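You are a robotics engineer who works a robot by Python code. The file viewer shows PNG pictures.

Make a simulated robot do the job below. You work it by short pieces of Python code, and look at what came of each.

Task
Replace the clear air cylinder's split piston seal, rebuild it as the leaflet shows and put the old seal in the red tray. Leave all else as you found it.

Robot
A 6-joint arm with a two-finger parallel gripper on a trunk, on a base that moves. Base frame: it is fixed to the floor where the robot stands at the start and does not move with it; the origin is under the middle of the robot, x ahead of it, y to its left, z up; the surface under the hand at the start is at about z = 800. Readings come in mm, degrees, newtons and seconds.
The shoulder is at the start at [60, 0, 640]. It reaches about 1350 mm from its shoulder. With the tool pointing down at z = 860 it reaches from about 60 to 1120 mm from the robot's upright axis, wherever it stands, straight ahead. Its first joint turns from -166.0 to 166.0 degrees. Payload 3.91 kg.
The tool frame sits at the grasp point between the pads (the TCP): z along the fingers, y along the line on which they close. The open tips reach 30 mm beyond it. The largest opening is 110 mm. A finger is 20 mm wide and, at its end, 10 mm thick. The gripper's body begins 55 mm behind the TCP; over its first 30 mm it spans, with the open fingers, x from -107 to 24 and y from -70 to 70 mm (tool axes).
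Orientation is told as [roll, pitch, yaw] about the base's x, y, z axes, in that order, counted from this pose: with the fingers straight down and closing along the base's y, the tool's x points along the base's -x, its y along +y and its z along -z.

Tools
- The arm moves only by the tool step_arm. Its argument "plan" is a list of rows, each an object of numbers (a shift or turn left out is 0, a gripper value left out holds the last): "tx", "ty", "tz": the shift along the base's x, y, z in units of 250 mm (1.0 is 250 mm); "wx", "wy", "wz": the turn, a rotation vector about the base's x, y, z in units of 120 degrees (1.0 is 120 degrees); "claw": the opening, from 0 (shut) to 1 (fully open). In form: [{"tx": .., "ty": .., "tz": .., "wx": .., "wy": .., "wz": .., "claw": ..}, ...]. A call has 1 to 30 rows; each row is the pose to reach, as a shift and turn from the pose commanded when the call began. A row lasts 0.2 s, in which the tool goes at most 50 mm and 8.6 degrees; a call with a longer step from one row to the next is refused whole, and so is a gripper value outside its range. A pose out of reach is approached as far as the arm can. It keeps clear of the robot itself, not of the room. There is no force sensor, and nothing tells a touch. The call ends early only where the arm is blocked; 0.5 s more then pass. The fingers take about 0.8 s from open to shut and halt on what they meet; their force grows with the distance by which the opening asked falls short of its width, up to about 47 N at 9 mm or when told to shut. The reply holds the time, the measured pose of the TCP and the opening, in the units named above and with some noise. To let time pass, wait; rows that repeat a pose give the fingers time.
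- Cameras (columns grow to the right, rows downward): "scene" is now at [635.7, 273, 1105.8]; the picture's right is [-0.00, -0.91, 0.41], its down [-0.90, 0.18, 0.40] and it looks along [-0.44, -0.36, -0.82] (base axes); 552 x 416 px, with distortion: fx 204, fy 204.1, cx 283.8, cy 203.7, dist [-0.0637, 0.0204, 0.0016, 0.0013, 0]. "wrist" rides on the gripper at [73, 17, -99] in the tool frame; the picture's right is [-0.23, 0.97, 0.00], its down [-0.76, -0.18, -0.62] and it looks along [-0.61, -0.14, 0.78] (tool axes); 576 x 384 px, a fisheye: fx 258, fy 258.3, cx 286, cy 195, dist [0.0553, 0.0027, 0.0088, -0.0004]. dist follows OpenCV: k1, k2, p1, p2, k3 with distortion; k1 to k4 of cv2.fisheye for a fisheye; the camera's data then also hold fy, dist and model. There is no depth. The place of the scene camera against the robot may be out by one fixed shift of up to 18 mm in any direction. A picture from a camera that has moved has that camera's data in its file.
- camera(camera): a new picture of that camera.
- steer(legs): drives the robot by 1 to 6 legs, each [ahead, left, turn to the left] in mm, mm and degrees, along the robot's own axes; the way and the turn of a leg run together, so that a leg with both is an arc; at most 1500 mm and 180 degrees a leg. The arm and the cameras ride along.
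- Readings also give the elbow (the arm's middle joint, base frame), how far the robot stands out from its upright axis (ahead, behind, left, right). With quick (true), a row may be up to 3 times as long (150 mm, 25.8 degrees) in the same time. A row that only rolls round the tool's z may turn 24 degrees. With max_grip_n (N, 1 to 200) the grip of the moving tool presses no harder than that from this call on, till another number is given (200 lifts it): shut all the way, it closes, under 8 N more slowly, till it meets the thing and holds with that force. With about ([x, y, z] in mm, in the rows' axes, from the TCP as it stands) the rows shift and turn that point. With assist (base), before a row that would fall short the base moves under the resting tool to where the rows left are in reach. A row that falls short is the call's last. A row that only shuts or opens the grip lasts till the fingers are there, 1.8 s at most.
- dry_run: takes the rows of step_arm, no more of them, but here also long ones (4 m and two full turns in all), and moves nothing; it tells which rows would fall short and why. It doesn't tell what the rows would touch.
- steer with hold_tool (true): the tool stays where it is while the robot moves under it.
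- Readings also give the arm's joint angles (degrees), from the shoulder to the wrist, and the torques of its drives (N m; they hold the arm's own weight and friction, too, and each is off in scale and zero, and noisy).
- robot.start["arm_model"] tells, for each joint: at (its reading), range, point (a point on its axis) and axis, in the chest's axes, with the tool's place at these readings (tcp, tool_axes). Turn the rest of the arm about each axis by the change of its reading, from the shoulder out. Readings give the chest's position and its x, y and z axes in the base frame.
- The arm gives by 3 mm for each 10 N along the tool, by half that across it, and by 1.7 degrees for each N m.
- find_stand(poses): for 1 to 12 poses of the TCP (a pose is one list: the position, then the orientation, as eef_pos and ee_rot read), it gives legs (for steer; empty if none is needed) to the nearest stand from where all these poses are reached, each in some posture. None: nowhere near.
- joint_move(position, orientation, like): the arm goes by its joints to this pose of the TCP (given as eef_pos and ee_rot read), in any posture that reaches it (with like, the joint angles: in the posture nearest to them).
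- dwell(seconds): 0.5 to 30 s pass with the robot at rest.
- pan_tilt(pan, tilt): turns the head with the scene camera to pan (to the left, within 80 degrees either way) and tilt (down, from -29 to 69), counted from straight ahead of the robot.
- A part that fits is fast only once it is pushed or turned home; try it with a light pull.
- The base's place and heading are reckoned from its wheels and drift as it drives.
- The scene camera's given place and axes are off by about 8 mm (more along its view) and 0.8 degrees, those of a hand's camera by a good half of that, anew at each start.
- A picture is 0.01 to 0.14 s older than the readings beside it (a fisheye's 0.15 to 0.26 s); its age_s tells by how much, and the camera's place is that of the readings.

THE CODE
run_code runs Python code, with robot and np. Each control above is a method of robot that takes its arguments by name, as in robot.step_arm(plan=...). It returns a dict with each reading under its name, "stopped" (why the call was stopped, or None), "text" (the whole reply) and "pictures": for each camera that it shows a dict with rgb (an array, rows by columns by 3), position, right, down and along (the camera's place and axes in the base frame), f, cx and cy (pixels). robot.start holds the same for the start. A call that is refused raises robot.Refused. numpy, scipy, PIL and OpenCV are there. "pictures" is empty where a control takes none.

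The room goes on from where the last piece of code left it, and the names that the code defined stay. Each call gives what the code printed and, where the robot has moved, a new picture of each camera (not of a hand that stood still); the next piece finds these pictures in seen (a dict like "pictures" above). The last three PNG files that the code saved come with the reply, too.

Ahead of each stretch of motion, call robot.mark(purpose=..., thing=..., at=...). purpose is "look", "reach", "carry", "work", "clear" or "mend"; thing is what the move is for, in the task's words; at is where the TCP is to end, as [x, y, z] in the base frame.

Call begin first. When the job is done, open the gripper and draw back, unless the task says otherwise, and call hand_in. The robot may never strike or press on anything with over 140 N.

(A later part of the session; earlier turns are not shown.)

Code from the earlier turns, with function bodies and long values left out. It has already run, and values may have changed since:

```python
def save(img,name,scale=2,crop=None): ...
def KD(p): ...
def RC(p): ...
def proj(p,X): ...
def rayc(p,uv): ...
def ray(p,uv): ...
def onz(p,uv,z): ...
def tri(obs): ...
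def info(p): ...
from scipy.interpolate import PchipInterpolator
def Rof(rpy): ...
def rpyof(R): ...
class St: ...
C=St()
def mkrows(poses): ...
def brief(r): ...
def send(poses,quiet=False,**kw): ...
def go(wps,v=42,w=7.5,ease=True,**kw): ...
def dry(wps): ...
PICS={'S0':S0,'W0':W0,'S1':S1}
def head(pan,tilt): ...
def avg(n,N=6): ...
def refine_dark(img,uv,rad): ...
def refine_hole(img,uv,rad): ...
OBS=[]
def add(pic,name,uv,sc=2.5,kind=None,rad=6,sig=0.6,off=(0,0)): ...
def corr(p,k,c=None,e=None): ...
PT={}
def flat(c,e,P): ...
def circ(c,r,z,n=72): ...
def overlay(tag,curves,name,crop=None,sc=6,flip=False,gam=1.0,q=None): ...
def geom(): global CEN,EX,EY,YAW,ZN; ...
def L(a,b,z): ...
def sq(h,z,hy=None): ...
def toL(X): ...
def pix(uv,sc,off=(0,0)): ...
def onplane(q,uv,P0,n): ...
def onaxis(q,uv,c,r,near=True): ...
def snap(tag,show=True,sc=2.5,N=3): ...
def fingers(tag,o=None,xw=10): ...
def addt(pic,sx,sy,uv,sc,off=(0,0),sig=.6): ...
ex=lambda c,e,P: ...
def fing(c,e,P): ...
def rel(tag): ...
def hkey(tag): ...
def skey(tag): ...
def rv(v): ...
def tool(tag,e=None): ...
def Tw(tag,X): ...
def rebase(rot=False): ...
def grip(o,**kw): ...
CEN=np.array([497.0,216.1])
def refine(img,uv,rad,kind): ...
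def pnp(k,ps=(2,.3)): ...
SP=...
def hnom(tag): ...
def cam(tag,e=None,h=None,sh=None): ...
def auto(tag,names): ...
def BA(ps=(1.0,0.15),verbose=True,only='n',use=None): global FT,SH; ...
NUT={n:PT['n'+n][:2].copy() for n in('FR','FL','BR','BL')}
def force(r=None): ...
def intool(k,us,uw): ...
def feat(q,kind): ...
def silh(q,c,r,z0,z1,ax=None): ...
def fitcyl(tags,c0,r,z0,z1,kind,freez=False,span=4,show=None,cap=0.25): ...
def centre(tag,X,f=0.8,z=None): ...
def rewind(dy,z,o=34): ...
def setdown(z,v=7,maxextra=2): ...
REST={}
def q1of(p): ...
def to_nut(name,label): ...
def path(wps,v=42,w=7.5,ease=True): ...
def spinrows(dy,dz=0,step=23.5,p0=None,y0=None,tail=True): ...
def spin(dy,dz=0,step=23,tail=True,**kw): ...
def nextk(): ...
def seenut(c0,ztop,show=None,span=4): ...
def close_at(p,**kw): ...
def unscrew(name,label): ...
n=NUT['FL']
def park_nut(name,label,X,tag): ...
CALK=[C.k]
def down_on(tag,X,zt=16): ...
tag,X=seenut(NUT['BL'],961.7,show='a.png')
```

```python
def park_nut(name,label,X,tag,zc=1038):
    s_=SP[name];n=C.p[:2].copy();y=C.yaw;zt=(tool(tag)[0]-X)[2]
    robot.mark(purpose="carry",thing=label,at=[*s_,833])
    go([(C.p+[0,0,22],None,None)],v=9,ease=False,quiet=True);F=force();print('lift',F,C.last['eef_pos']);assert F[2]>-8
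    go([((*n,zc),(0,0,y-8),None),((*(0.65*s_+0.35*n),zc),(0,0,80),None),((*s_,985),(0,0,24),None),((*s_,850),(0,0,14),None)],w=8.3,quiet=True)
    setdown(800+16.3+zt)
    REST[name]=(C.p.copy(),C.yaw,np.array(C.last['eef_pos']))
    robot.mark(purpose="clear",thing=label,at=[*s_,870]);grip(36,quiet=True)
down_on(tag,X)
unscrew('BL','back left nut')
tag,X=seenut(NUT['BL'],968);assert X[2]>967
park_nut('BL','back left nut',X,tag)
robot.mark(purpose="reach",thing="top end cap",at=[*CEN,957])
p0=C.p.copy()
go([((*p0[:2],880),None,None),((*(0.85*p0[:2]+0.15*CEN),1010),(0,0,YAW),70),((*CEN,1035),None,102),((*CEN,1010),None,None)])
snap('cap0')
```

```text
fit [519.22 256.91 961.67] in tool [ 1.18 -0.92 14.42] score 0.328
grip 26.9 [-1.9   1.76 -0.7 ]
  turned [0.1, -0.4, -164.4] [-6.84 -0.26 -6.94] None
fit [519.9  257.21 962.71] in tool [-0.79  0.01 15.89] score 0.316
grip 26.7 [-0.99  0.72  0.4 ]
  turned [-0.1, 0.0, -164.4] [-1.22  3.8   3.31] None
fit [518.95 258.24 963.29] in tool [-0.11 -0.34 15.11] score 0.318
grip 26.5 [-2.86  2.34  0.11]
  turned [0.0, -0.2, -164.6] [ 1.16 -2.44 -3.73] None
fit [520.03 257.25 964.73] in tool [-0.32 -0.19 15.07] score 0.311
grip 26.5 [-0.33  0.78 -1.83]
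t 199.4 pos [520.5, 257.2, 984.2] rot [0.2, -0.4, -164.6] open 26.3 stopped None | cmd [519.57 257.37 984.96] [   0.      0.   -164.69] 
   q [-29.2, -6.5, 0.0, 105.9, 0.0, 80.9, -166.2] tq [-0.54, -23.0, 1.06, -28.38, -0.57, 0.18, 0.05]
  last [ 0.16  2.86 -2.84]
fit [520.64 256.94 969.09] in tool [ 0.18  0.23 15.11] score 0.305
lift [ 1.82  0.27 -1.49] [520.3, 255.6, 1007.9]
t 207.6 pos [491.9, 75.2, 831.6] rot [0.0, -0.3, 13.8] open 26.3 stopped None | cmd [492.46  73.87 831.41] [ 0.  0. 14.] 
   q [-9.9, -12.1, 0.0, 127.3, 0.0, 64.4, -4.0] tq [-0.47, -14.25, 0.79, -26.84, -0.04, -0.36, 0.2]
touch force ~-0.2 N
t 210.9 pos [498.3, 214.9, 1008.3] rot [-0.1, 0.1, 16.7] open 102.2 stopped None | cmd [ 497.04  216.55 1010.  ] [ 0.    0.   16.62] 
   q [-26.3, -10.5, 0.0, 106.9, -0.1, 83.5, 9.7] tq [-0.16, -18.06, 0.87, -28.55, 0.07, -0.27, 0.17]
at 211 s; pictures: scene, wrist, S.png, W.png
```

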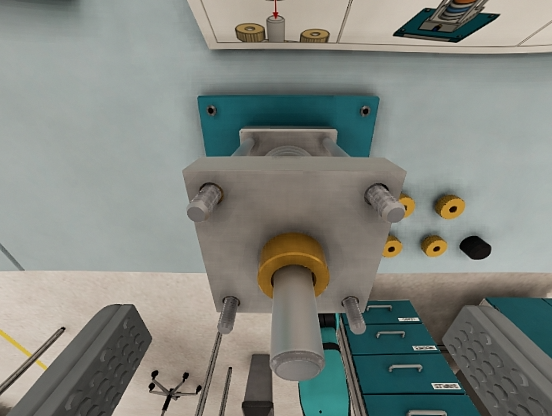

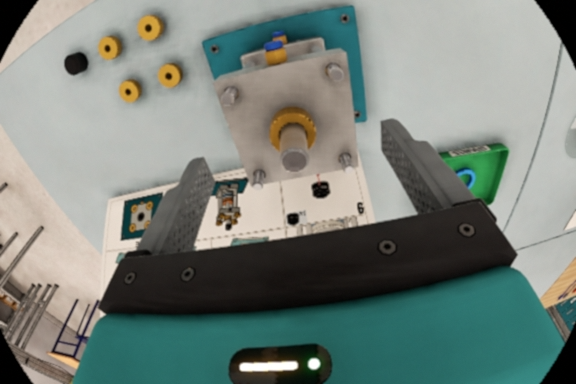

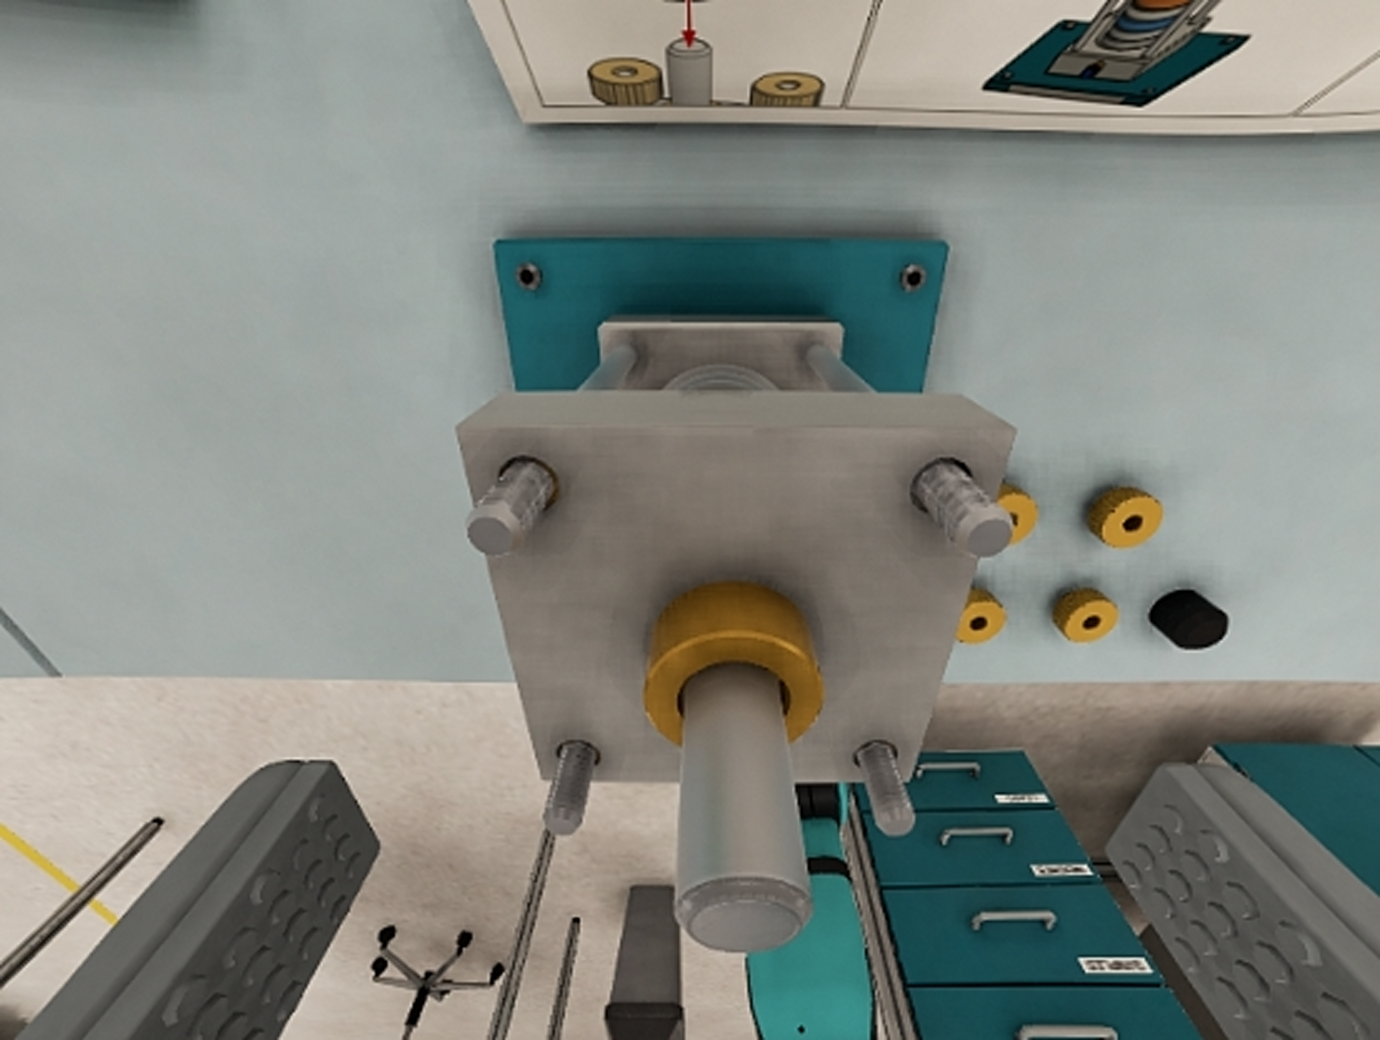

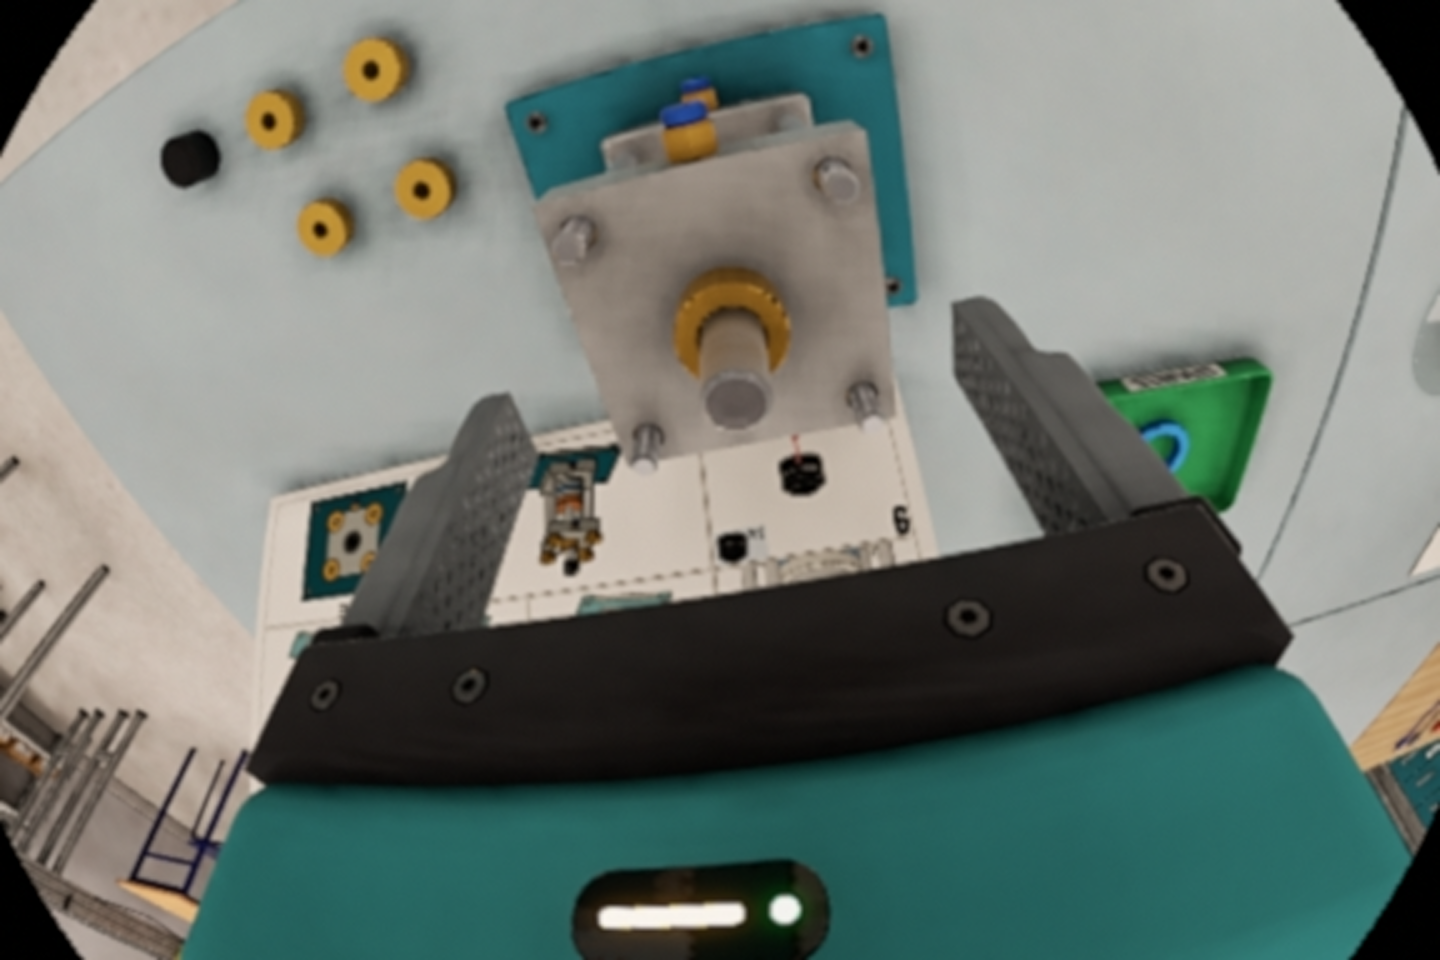

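```python
def skey(tag):
    if tag in('W5','W6','W7','W10'): return tag
    return {'1':'0'}.get(tag[1:],tag[1:])
for nm,us,uw in[('tBL',(490,537),(871,422)),('tBR',(990,538),(645,463)),('tFL',(564,823),(841,185)),('tFR',(897,824),(568,248))]:
    add('Scap0',nm,us,sig=.5);add('Wcap0',nm,uw,sig=.7)
add('Scap0','rod',(744,921),sig=.5);add('Wcap0','rod',(735,402),sig=.5)
auto('Scap0',['sBL','sBR']);auto('Wcap0',['sFL','sFR'])
for nm,us,uw in[('pBR',(1131,522),(320,230)),('pFR',(1093,621),(268,121)),('pFL',(978,622),(371,70))]:
    add('Scap0',nm,us,sig=.5);add('Wcap0',nm,uw,sig=.5)
for nm,us,uw in[('cFL',(541,779),(866,128)),('cBR',(1017,429),(628,466))]:
    add('Scap0',nm,us,sig=.6);add('Wcap0',nm,uw,sig=1.5)
k1,k2=CALK
auto('S%d'%k1,['nBR','sFR','sBR']);auto('W%d'%k1,['nBR','nBL','sBL','sBR'])
auto('S%d'%k2,['nBL']);auto('W%d'%k2,['nBL','sBL','sBR'])
for sx,sy,uv in[(-1,1,(333,762)),(1,1,(381,847)),(-1,-1,(1163,767)),(1,-1,(1108,851))]: addt('Scap0',sx,sy,uv,2.5,sig=.9)
for sx,sy,uv in[(1,-1,(509,393)),(-1,-1,(537,450)),(1,1,(952,301)),(-1,1,(952,372))]: addt('Wcap0',sx,sy,uv,2.5,sig=.7)
def flat(c,e,P):
    r=[]
    for g in (['nBL','nBR','nFR','nFL'],['sBL','sBR','sFR','sFL'],['T','leafBL','leafBR','foot']):
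        z=np.array([P[n][2] for n in g]); r+=list((z-z.mean())/(.3 if g[0]!='T' else 1.5))
    if 'tBL' in P:
        z=np.array([P['t'+n][2] for n in NUT]);r+=list((z-z.mean())/.2)
        for n in NUT: r+=list((P['t'+n]-P['n'+n])[:2]/.25)
    return np.array(r)
BA(only='ntrpc');geom()
for n_ in('cFL','cBR','rod'): print(n_,toL(PT[n_]))
for uv in[(456,429),(1017,429),(541,779),(913,783)]: print(toL(onz(cam('Scap0'),pix(uv,2.5),PT['cFL'][2])))
for uv in[(499,392),(963,395)]: print(toL(onplane(cam('Scap0'),pix(uv,2.5),L(42,0,0),np.r_[EX,0])))
```

```text
cost 67.12958981743414 n 264 F [ 9.18  0.82 30.3 ] [0.09 0.11 0.87] SH [12.04  9.18 -1.59] [0.09 0.08 1.43]
S-24,26 [-55.62 -49.29 -19.97] [-0.43  0.22  0.55 -0.2  -0.08  0.16] sd [0.81 0.79 1.28 0.18 0.16 0.16]
S0,28 [-51.73  -0.27 -10.56] [ 0.42 -0.4   1.4  -0.06 -0.12  0.04] sd [0.22 0.15 1.19 0.07 0.08 0.1 ]
S3,-22 [-153.51    5.36  -27.2 ] [ 0.77  2.03 -0.5   0.08 -0.15  0.02] sd [1.13 0.99 1.31 0.17 0.18 0.19]
S35,15 [-78.3   69.37 -26.42] [ 0.88  0.6   0.31 -0.21 -0.27 -0.22] sd [0.91 0.85 1.28 0.15 0.14 0.15]
W [  71.41   12.21 -100.27] [ 1.04 -0.66  0.3   0.02  0.21  0.13] sd [0.35 0.25 0.98 0.08 0.09 0.09]
cBR [550.43 187.86 945.06] sd [0.45 0.97 1.66]
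cFL [443.87 245.59 944.46] sd [0.95 0.49 1.25]
nBL [519.3  257.41 961.99] sd [0.32 0.34 0.93]
nBR [538.11 194.19 961.85] sd [0.32 0.31 0.92]
nFL [456.09 238.57 961.89] sd [0.33 0.33 0.93]
nFR [475.04 175.31 961.86] sd [0.32 0.32 0.93]
pBR [509.12  16.01 815.05] sd [0.74 1.51 1.93]
pFL [434.99  56.15 815.52] sd [0.76 1.19 1.89]
pFR [452.63  -3.44 815.33] sd [0.84 1.65 1.97]
rod [497.68 216.73 990.48] sd [0.43 0.38 1.06]
tBL [519.17 257.54 960.54] sd [0.37 0.38 1.07]
tBR [538.14 194.05 960.51] sd [0.36 0.36 1.07]
tFL [456.11 238.36 960.34] sd [0.38 0.37 1.07]
tFR [475.03 175.41 960.45] sd [0.37 0.37 1.07]
S0 [-0.66 -0.68  0.06  0.01 -0.08  0.09] nBL:0.1 nBR:0.1 nFR:0.1 sBL:0.0 sBR:0.1 sFL:0.1 leafBL:0.4 edge:0.2
S1 [-0.66 -0.68  0.06  0.01 -0.08  0.09] sBL:0.6 sFL:0.7 leafBL:0.5 foot:0.3 T:0.8 seal:0.6 edge:1.1
S10 [-0.1  -0.74 -0.05  0.01  0.01  0.01] nFR:0.0 nBR:0.1 sFR:0.0 sFL:0.1 sBR:0.2
S2 [ 0.47 -0.17  0.71 -0.02  0.01 -0.32] nBR:0.1 nFR:0.1 nFL:0.1 sBR:0.3 sFR:0.2 sFL:0.1 T:0.2 edge:0.2
S24 [0.22 0.74 0.45 0.07 0.05 0.06] nFL:0.0 nBR:0.1 nBL:0.1 sFR:0.1 sFL:0.2
S3 [ 0.97 -0.5  -0.86 -0.09  0.03 -0.16] nBL:0.3 nBR:0.3 sBR:0.1 leafBR:0.1 T:0.8 seal:0.2
S36 [ 0.13  0.12 -0.49  0.15  0.07  0.04] nBR:0.2 sFR:0.2 sBR:0.1
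S4 [-0.01  0.64  0.95 -0.09 -0.09 -0.01] nBL:0.1 nBR:0.1 nFL:0.1 nFR:0.2 sBL:0.2 sBR:0.0 leafBL:0.6 edge:0.6
S42 [-0.52 -1.29 -0.07  0.03  0.06  0.02] nBL:0.0
S5 [ 0.27  0.45 -0.49 -0.06 -0.06 -0.02] nBL:0.1 nBR:0.0 sBL:0.2 sBR:0.0
S6 [ 0.64 -0.12 -1.12  0.02  0.03 -0.01] nBL:0.1 sBL:0.0 sBR:0.1
S7 [-1.17  0.34  0.43  0.07  0.1   0.07] nBL:0.1 nBR:0.0 nFL:0.1 nFR:0.1 sBL:0.1 sBR:0.2
Scap0 [ 0.52  1.22  0.72  0.01  0.06 -0.12] tBL:0.4 tBR:0.4 tFL:0.5 tFR:0.1 rod:0.1 sBL:0.1 sBR:0.2 pBR:0.2 pFR:0.4 pFL:0.0 cFL:0.0 cBR:0.0
W0 [-0.66 -0.68  0.06  0.01 -0.08  0.09] nBL:0.1 nBR:0.1 nFR:0.1 sBL:0.2 sBR:0.2 leafBL:0.8 foot:0.7 T:0.7 seal:0.2
W10 [-0.5  -0.45  0.58 -0.26 -0.15  0.02] nBL:0.1 nBR:0.3 nFL:0.1 nFR:0.3 sBR:0.6 sFR:1.0
W3 [ 0.97 -0.5  -0.86 -0.09  0.03 -0.16] sFR:0.2 sFL:0.4 sBR:1.1 leafBR:0.5
W36 [ 0.13  0.12 -0.49  0.15  0.07  0.04] nBR:0.2 nBL:0.4 sBL:0.2 sBR:0.3
W4 [-0.01  0.64  0.95 -0.09 -0.09 -0.01] nFR:0.2 nFL:0.2 nBR:0.2 sFR:0.1 sFL:0.1 sBL:0.3 seal:0.4 leafBR:0.7
W42 [-0.52 -1.29 -0.07  0.03  0.06  0.02] nBL:0.1 sBL:0.1 sBR:0.0
W5 [ 0.19  0.41  0.3  -0.02 -0.02  0.02] nFL:0.1 sFL:0.0 sFR:0.1
W6 [ 0.62 -0.55 -0.96  0.1  -0.01  0.05] nFL:0.2 sFL:0.1 sFR:0.4
W7 [-1.32  0.53 -0.29  0.07  0.09  0.03] nFL:0.1 nFR:0.1 sFL:0.1 sFR:0.2 sBL:0.0
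Wcap0 [ 0.52  1.22  0.72  0.01  0.06 -0.12] tBL:0.6 tBR:1.3 tFL:0.4 tFR:0.8 rod:0.3 sFL:0.1 sFR:0.1 pBR:0.2 pFR:0.4 pFL:0.0 cFL:0.2 cBR:0.2
[497.13 216.37] 961.8955438676787 16.626565331477433 65.89418393387498 66.00077899415948
cFL [-42.68  43.24 944.46]
cBR [ 42.91 -42.56 945.06]
rod [  0.63   0.19 990.48]
[ 42.31  42.93 944.46]
[ 42.7  -42.96 944.46]
[-42.68  43.22 944.46]
[-44.08 -43.97 944.46]
[ 42.    44.65 921.96]
[ 42.   -44.44 922.61]
at 211 s; pictures: none, as the robot has not moved
```

```python
C.p=tool('Scap0')[0].copy()
go([((*CEN,985),(0,0,YAW),None),((*CEN,956.5),None,98)],v=20)
snap('cap1',show=False)
auto('Wcap1',['sFL','sFR']);
q=cam('Scap1');overlay('Scap1',[sq(43,944.6)]+[PT['t'+n_][None] for n_ in NUT],'a.png',sc=2.5)
overlay('Wcap1',[sq(43,944.6)]+[PT['t'+n_][None] for n_ in NUT],'b.png',(120,0,480,260),4)
```

```text
t 212.8 pos [495.8, 217.0, 956.9] rot [-0.1, -0.2, 16.6] open 97.7 stopped None | cmd [497.13 216.37 956.5 ] [ 0.    0.   16.63] 
   q [-26.6, -10.4, 0.0, 112.3, -0.1, 77.9, 10.0] tq [-0.48, -18.35, 0.91, -27.45, -0.22, -0.33, 0.16]
at 213 s; pictures: scene, wrist, a.png, b.png
```

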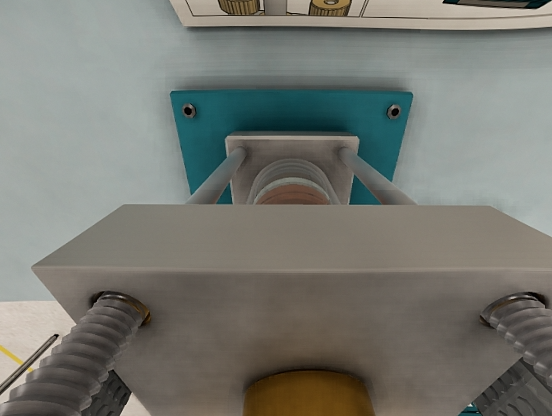

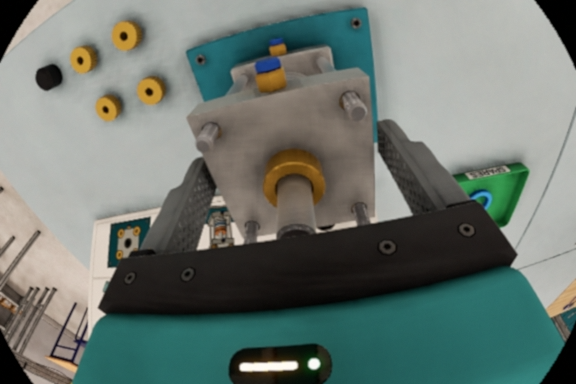

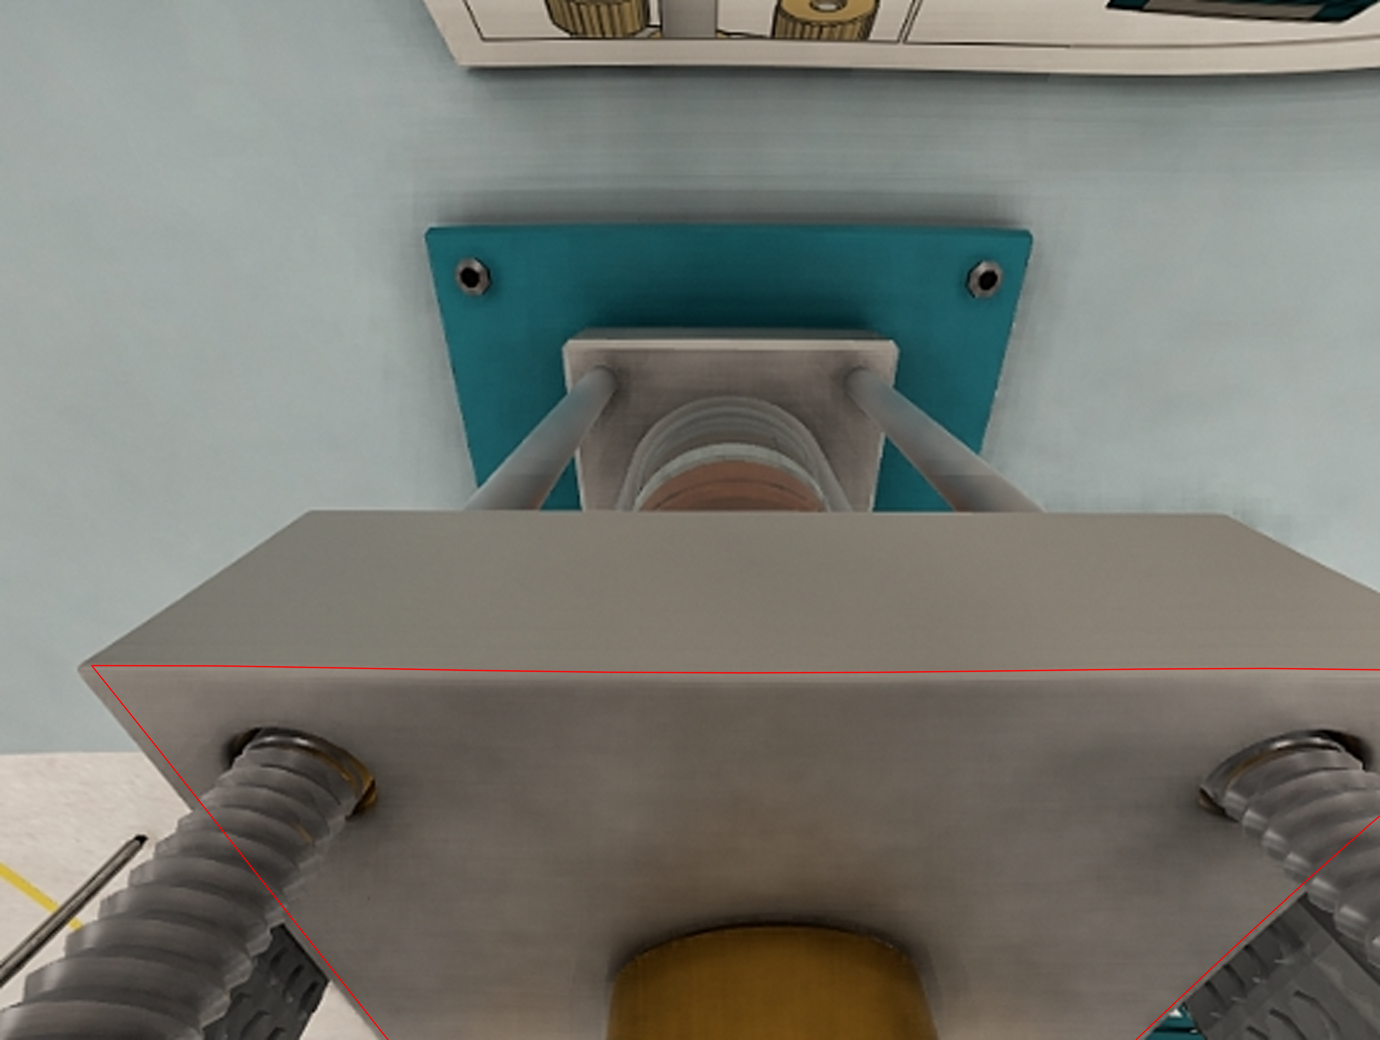

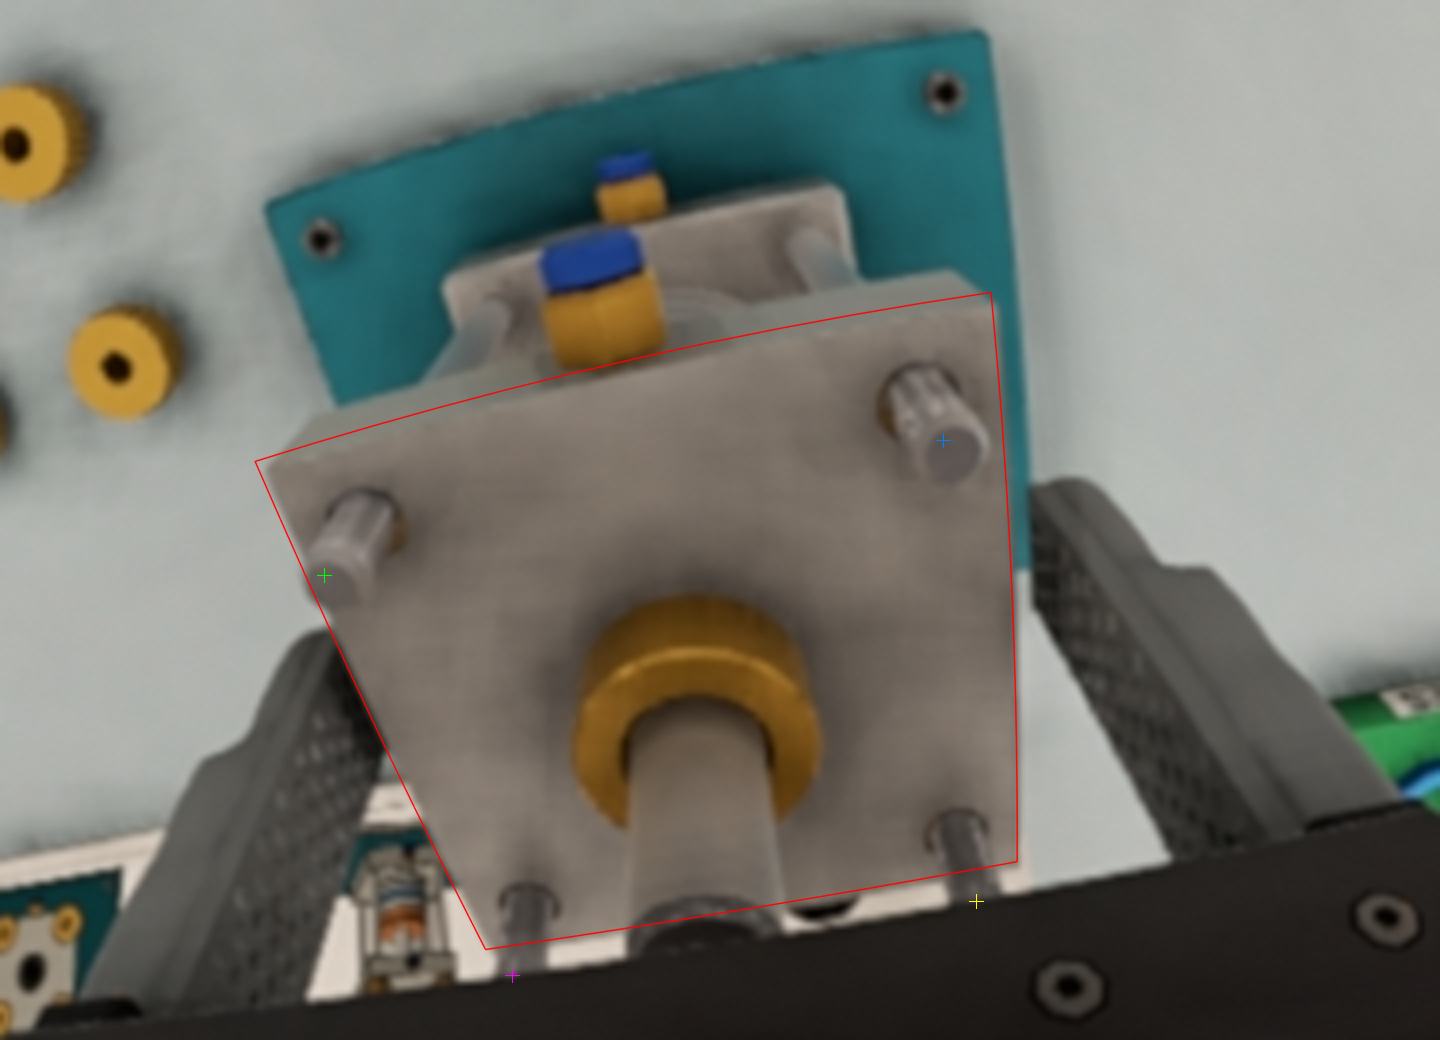

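```python
auto('Scap1',['sBL','sBR']);add('Wcap1','tFL',(951,453),4,off=(120,0),sig=.5);add('Wcap1','tFR',(331,586),4,off=(120,0),sig=.6)
t,R=pnp('cap1')
close_at(C.p+np.r_[(CEN-t[:2])*.8,0]);print(force())
snap('cap2',show=False)
robot.mark(purpose="carry",thing="top end cap",at=[*SP['cap'],838])
go([(C.p+[0,0,14],None,None)],v=5);print(force())
snap('cap3',show=False)
save(np.hstack([PICS['Scap2']['rgb'][80:330,130:450],PICS['Scap3']['rgb'][80:330,130:450]]),'a.png',2.5)
save(PICS['Wcap3']['rgb'],'b.png',4,(120,0,480,260))
```

```text
cap1 seen [494.67 216.19 956.67] [-0.08 -0.27 16.61] read [495.8 217.  956.9] [-0.1 -0.2 16.6] cmd [497.13 216.37 956.5 ] | WsFL:0.5 WsFR:0.2 SsBL:0.3 SsBR:0.1 WtFL:0.2 WtFR:0.3
t 213.9 pos [498.5, 216.8, 956.4] rot [-0.1, -0.1, 16.6] open 85.6 stopped None | cmd [499.11 216.52 956.5 ] [ 0.    0.   16.63] 
   q [-26.5, -10.2, 0.0, 112.2, -0.1, 77.9, 9.8] tq [-0.2, -17.93, 0.88, -28.28, -0.12, -0.25, 0.12]
[-0.56  0.08 -1.74]
t 215.3 pos [497.8, 216.9, 971.1] rot [-0.1, 0.0, 16.5] open 85.6 stopped None | cmd [499.11 216.52 970.5 ] [ 0.    0.   16.63] 
   q [-26.4, -10.3, 0.0, 110.7, -0.1, 79.6, 9.8] tq [-0.78, -20.9, 0.44, -31.31, -0.25, -0.69, -0.07]
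[-2.66 -0.28 -6.28]
at 215 s; pictures: scene, wrist, a.png, b.png
```

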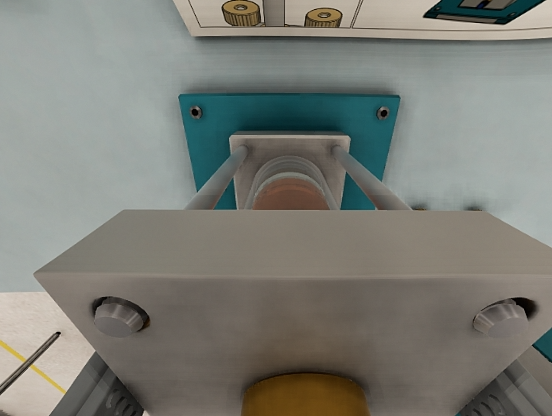

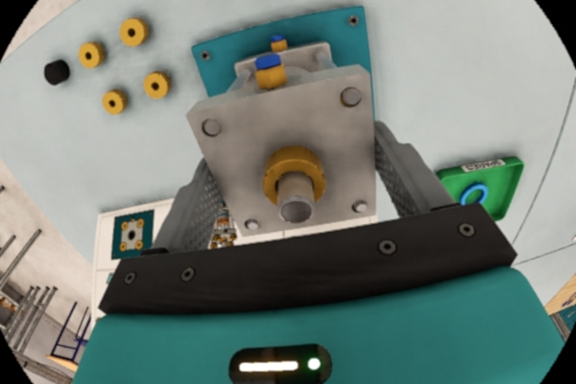

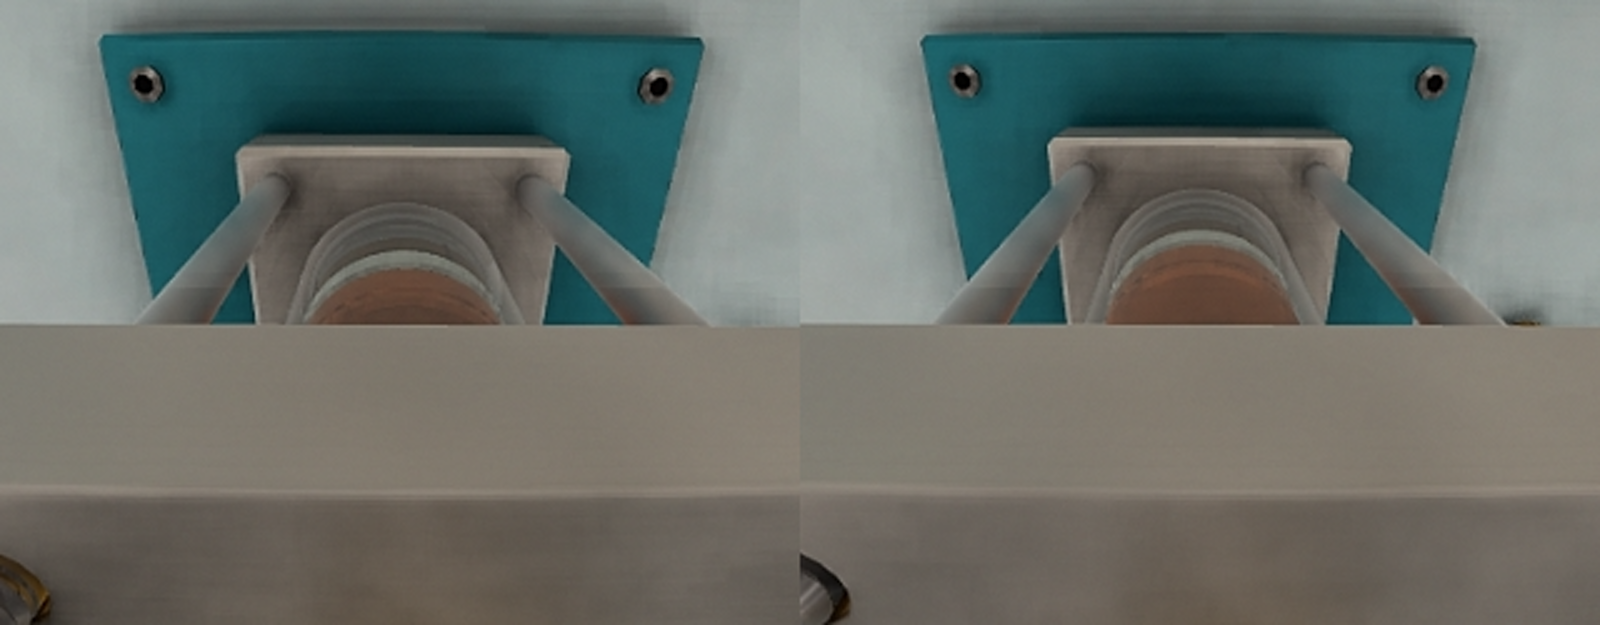

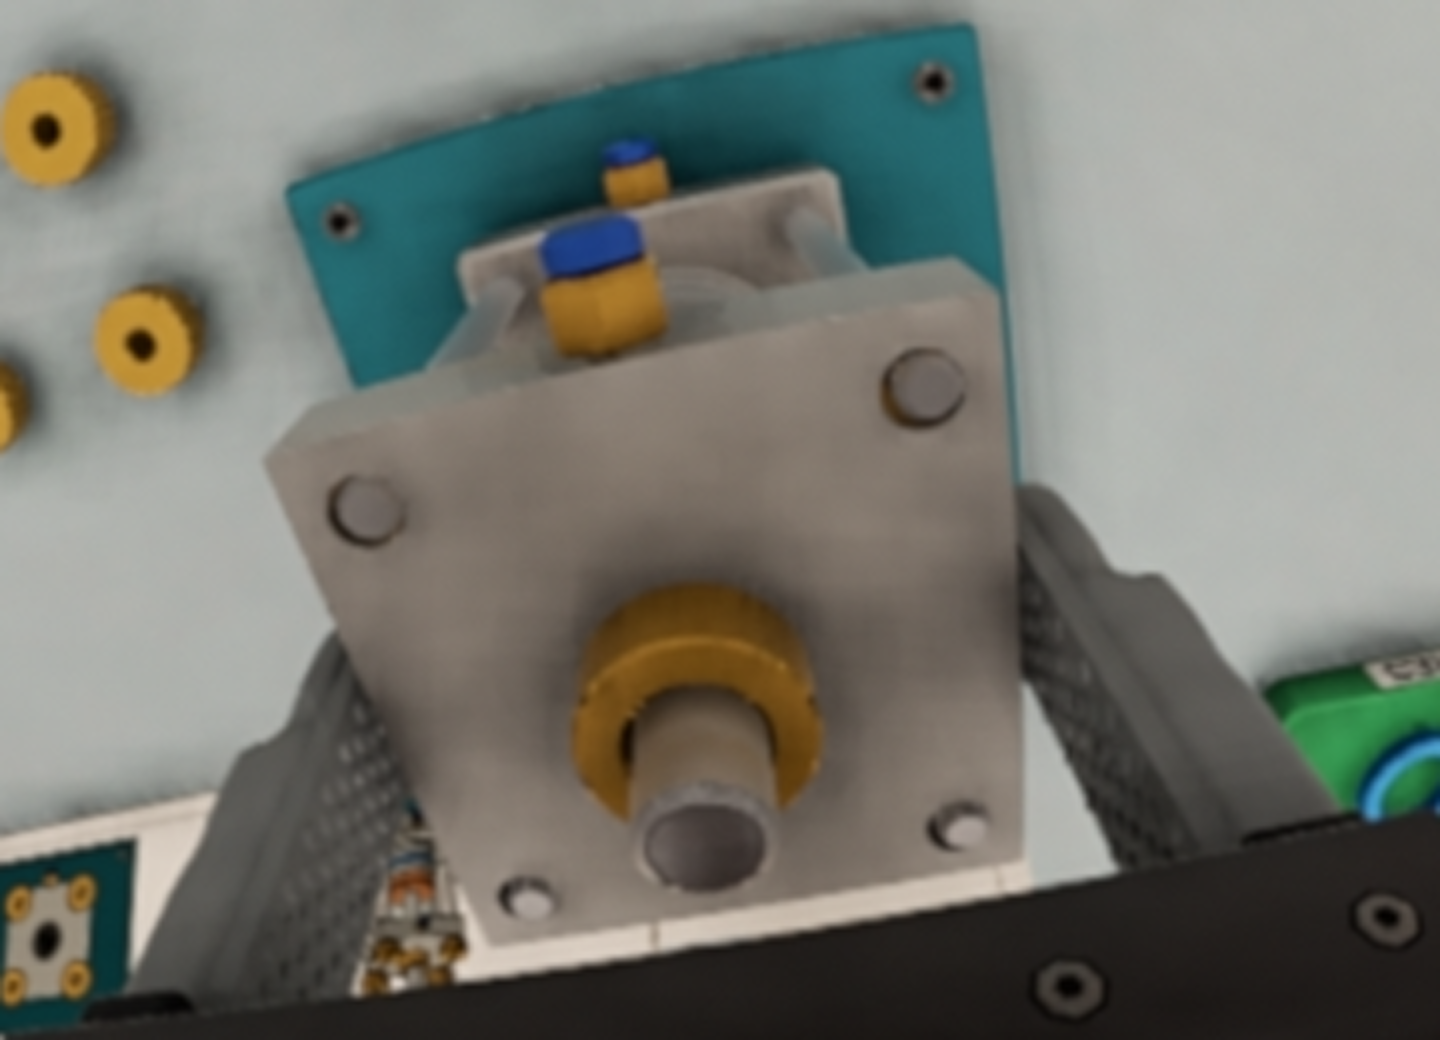

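```python
auto('Scap2',['sBL','sBR']);auto('Wcap2',['sFL','sFR']);pnp('cap2');auto('Scap3',['sBL','sBR']);auto('Wcap3',['sFL','sFR']);pnp('cap3')
go([(C.p+[-0.4,0,30],None,None),(C.p+[-0.4,0,78],None,None)],v=12);print(force())
snap('cap4',show=False)
s_=SP['cap'];p0=C.p.copy()
go([(np.r_[0.8*p0[:2]+0.2*s_,1055],None,None),((*(0.1*p0[:2]+0.9*s_),960),None,None),((*s_,880),None,None),((*s_,855),None,None)])
snap('cap5')
save(PICS['Scap4']['rgb'],'a.png',2.5)
```

```text
cap2 seen [497.04 216.45 956.83] [-0.14 -0.1  16.56] read [498.5 216.8 956.4] [-0.1 -0.1 16.6] cmd [499.11 216.52 956.5 ] | SsBL:0.1 SsBR:0.1 WsFL:0.2 WsFR:0.2
cap3 seen [497.17 216.02 971.22] [-0.16 -0.03 16.57] read [497.8 216.9 971.1] [-0.1  0.  16.5] cmd [499.11 216.52 970.5 ] | SsBL:0.3 SsBR:0.2 WsFL:0.4 WsFR:0.3
t 217.6 pos [497.1, 217.0, 1049.0] rot [-0.1, -0.1, 16.5] open 85.6 stopped None | cmd [ 498.71  216.52 1048.5 ] [ 0.    0.   16.63] 
   q [-26.5, -10.6, 0.0, 102.9, -0.1, 87.6, 9.9] tq [-0.56, -18.91, 0.66, -29.93, -0.07, -0.26, 0.19]
[-0.5  -0.15 -4.79]
t 221.8 pos [527.8, -166.0, 857.4] rot [-0.1, -0.1, 16.5] open 85.6 stopped None | cmd [ 527.51 -166.12  855.  ] [ 0.    0.   16.63] 
   q [19.5, -7.3, 0.0, 120.2, -0.1, 67.0, -36.1] tq [-0.76, -23.82, 0.79, -29.6, 0.03, -0.04, 0.13]
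at 222 s; pictures: scene, wrist, S.png, W.png, a.png
```

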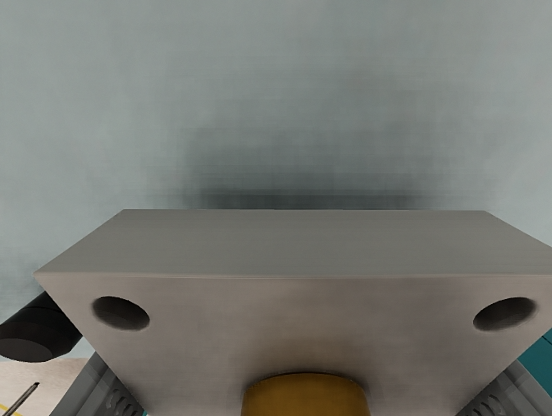

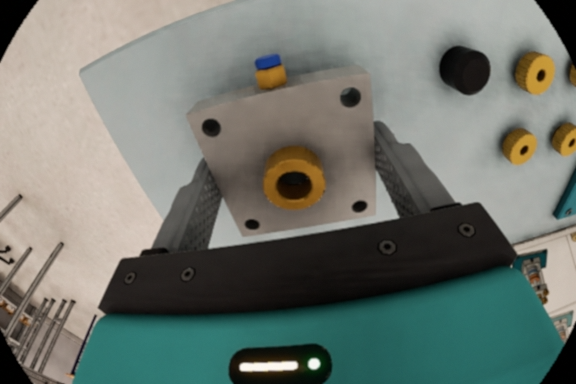

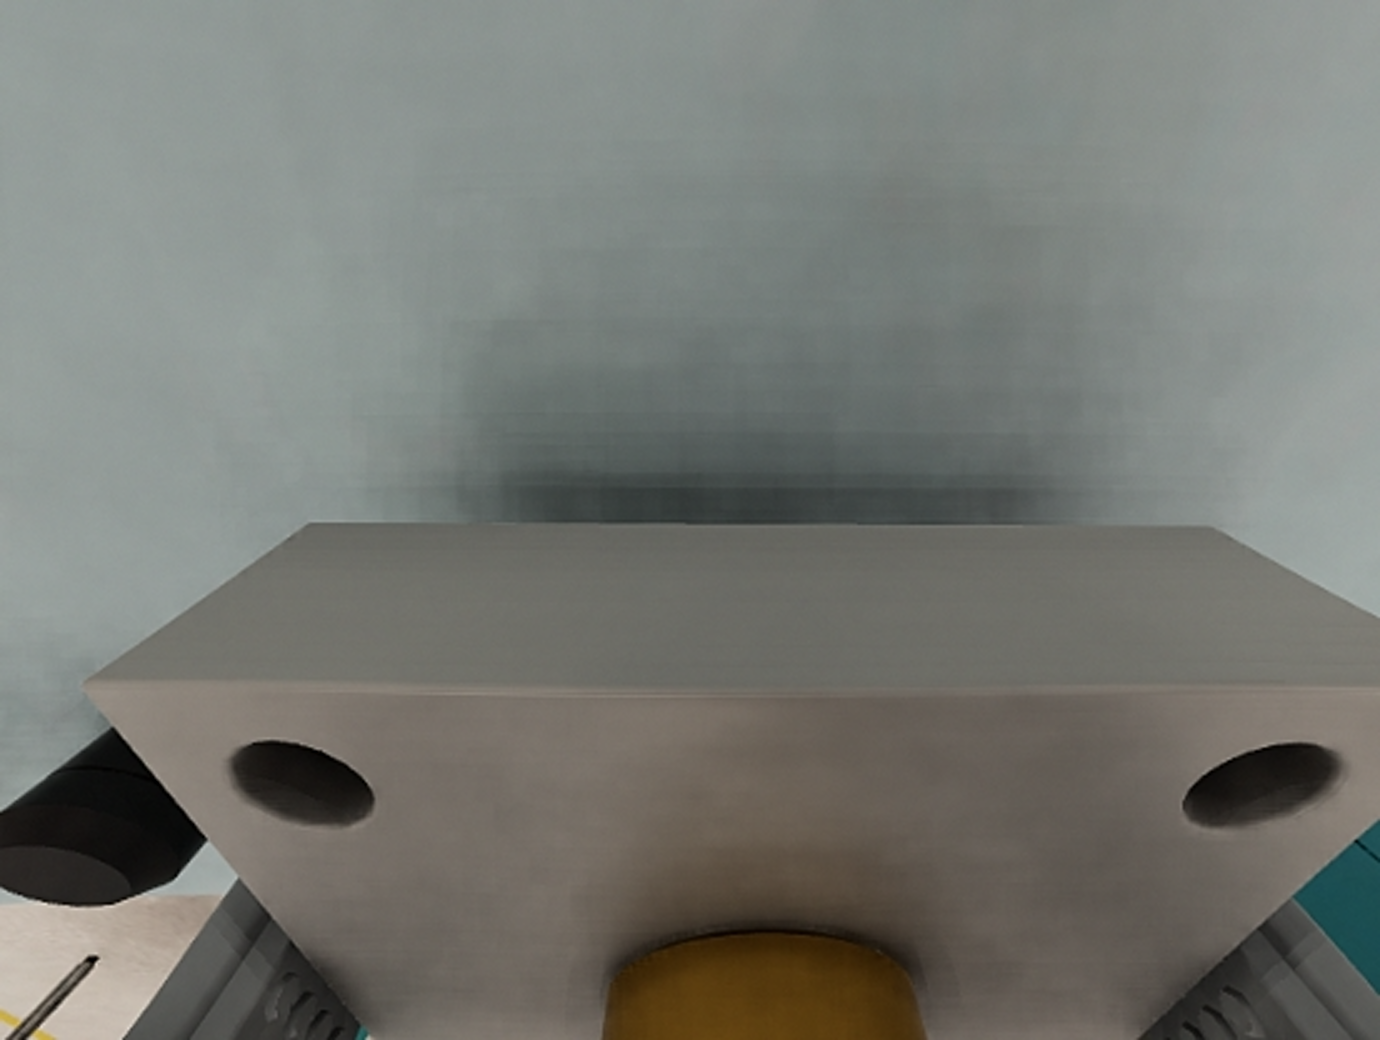

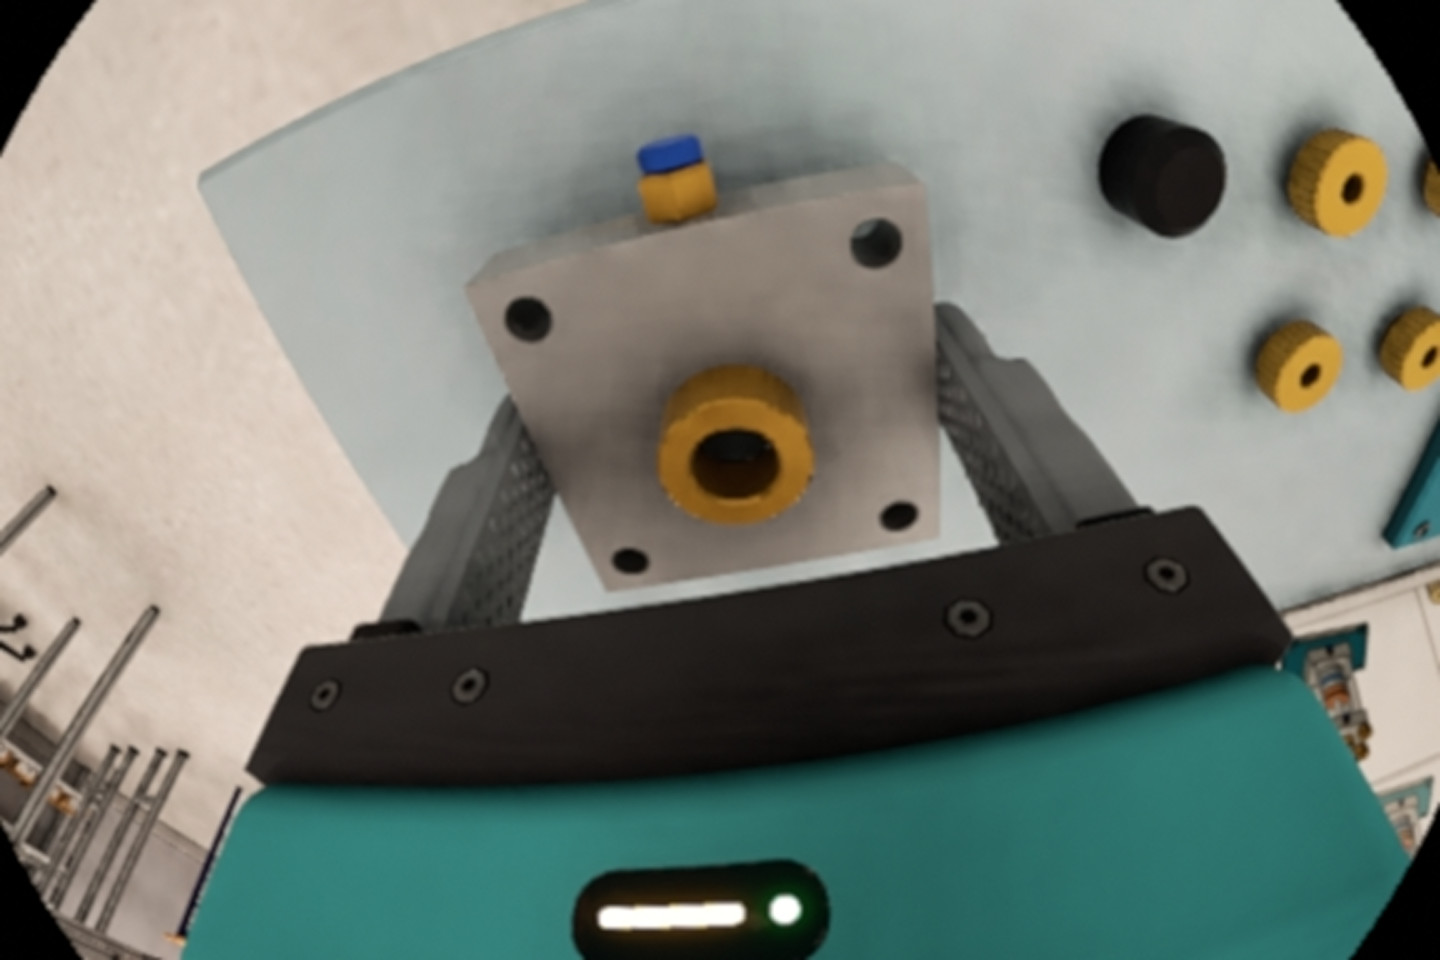

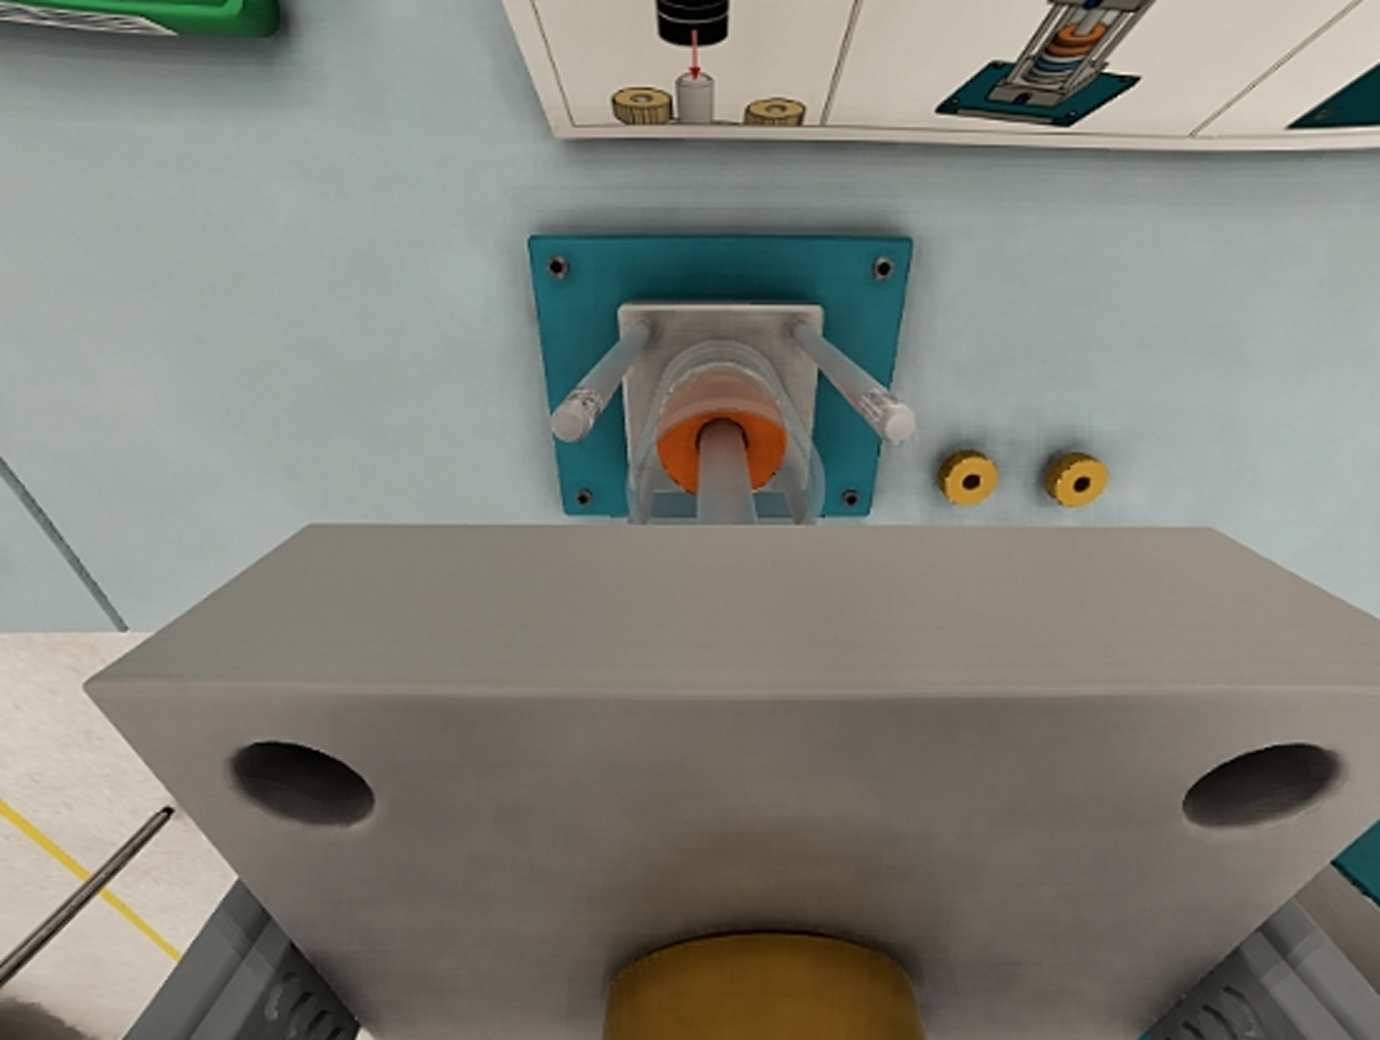

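```python
t0=C.last['joint torques'][3]
for z in(838,835,832.5,830.5,829):
    r=go([(np.r_[C.p[:2],z],None,None)],v=7,ease=(z==838));dF=(r['joint torques'][3]-t0)/0.57;print(z,dF)
    if dF>3.5: break
```

```text
t 223.0 pos [525.7, -166.5, 839.3] rot [-0.1, -0.1, 16.5] open 85.6 stopped None | cmd [ 527.51 -166.12  838.  ] [ 0.    0.   16.63] 
   q [19.6, -6.8, 0.0, 121.6, -0.1, 65.1, -36.2] tq [-0.86, -23.84, 0.99, -29.14, 0.03, -0.28, -0.07]
838 0.8070175438596507
t 223.6 pos [525.6, -164.6, 836.1] rot [-0.1, -0.1, 16.6] open 85.6 stopped None | cmd [ 527.51 -166.12  835.  ] [ 0.    0.   16.63] 
   q [19.6, -6.7, 0.0, 121.8, 0.0, 64.7, -36.3] tq [0.58, -24.34, 0.22, -29.38, -0.14, -0.43, 0.15]
835 0.385964912280706
t 223.9 pos [525.5, -165.0, 835.9] rot [-0.1, -0.1, 16.7] open 85.6 stopped None | cmd [ 527.51 -166.12  832.5 ] [ 0.    0.   16.63] 
   q [19.7, -6.7, 0.0, 121.8, 0.0, 64.6, -36.3] tq [0.71, -20.1, 1.25, -25.59, -0.42, -0.34, 0.13]
832.5 7.035087719298249
at 224 s; pictures: scene, wrist
```

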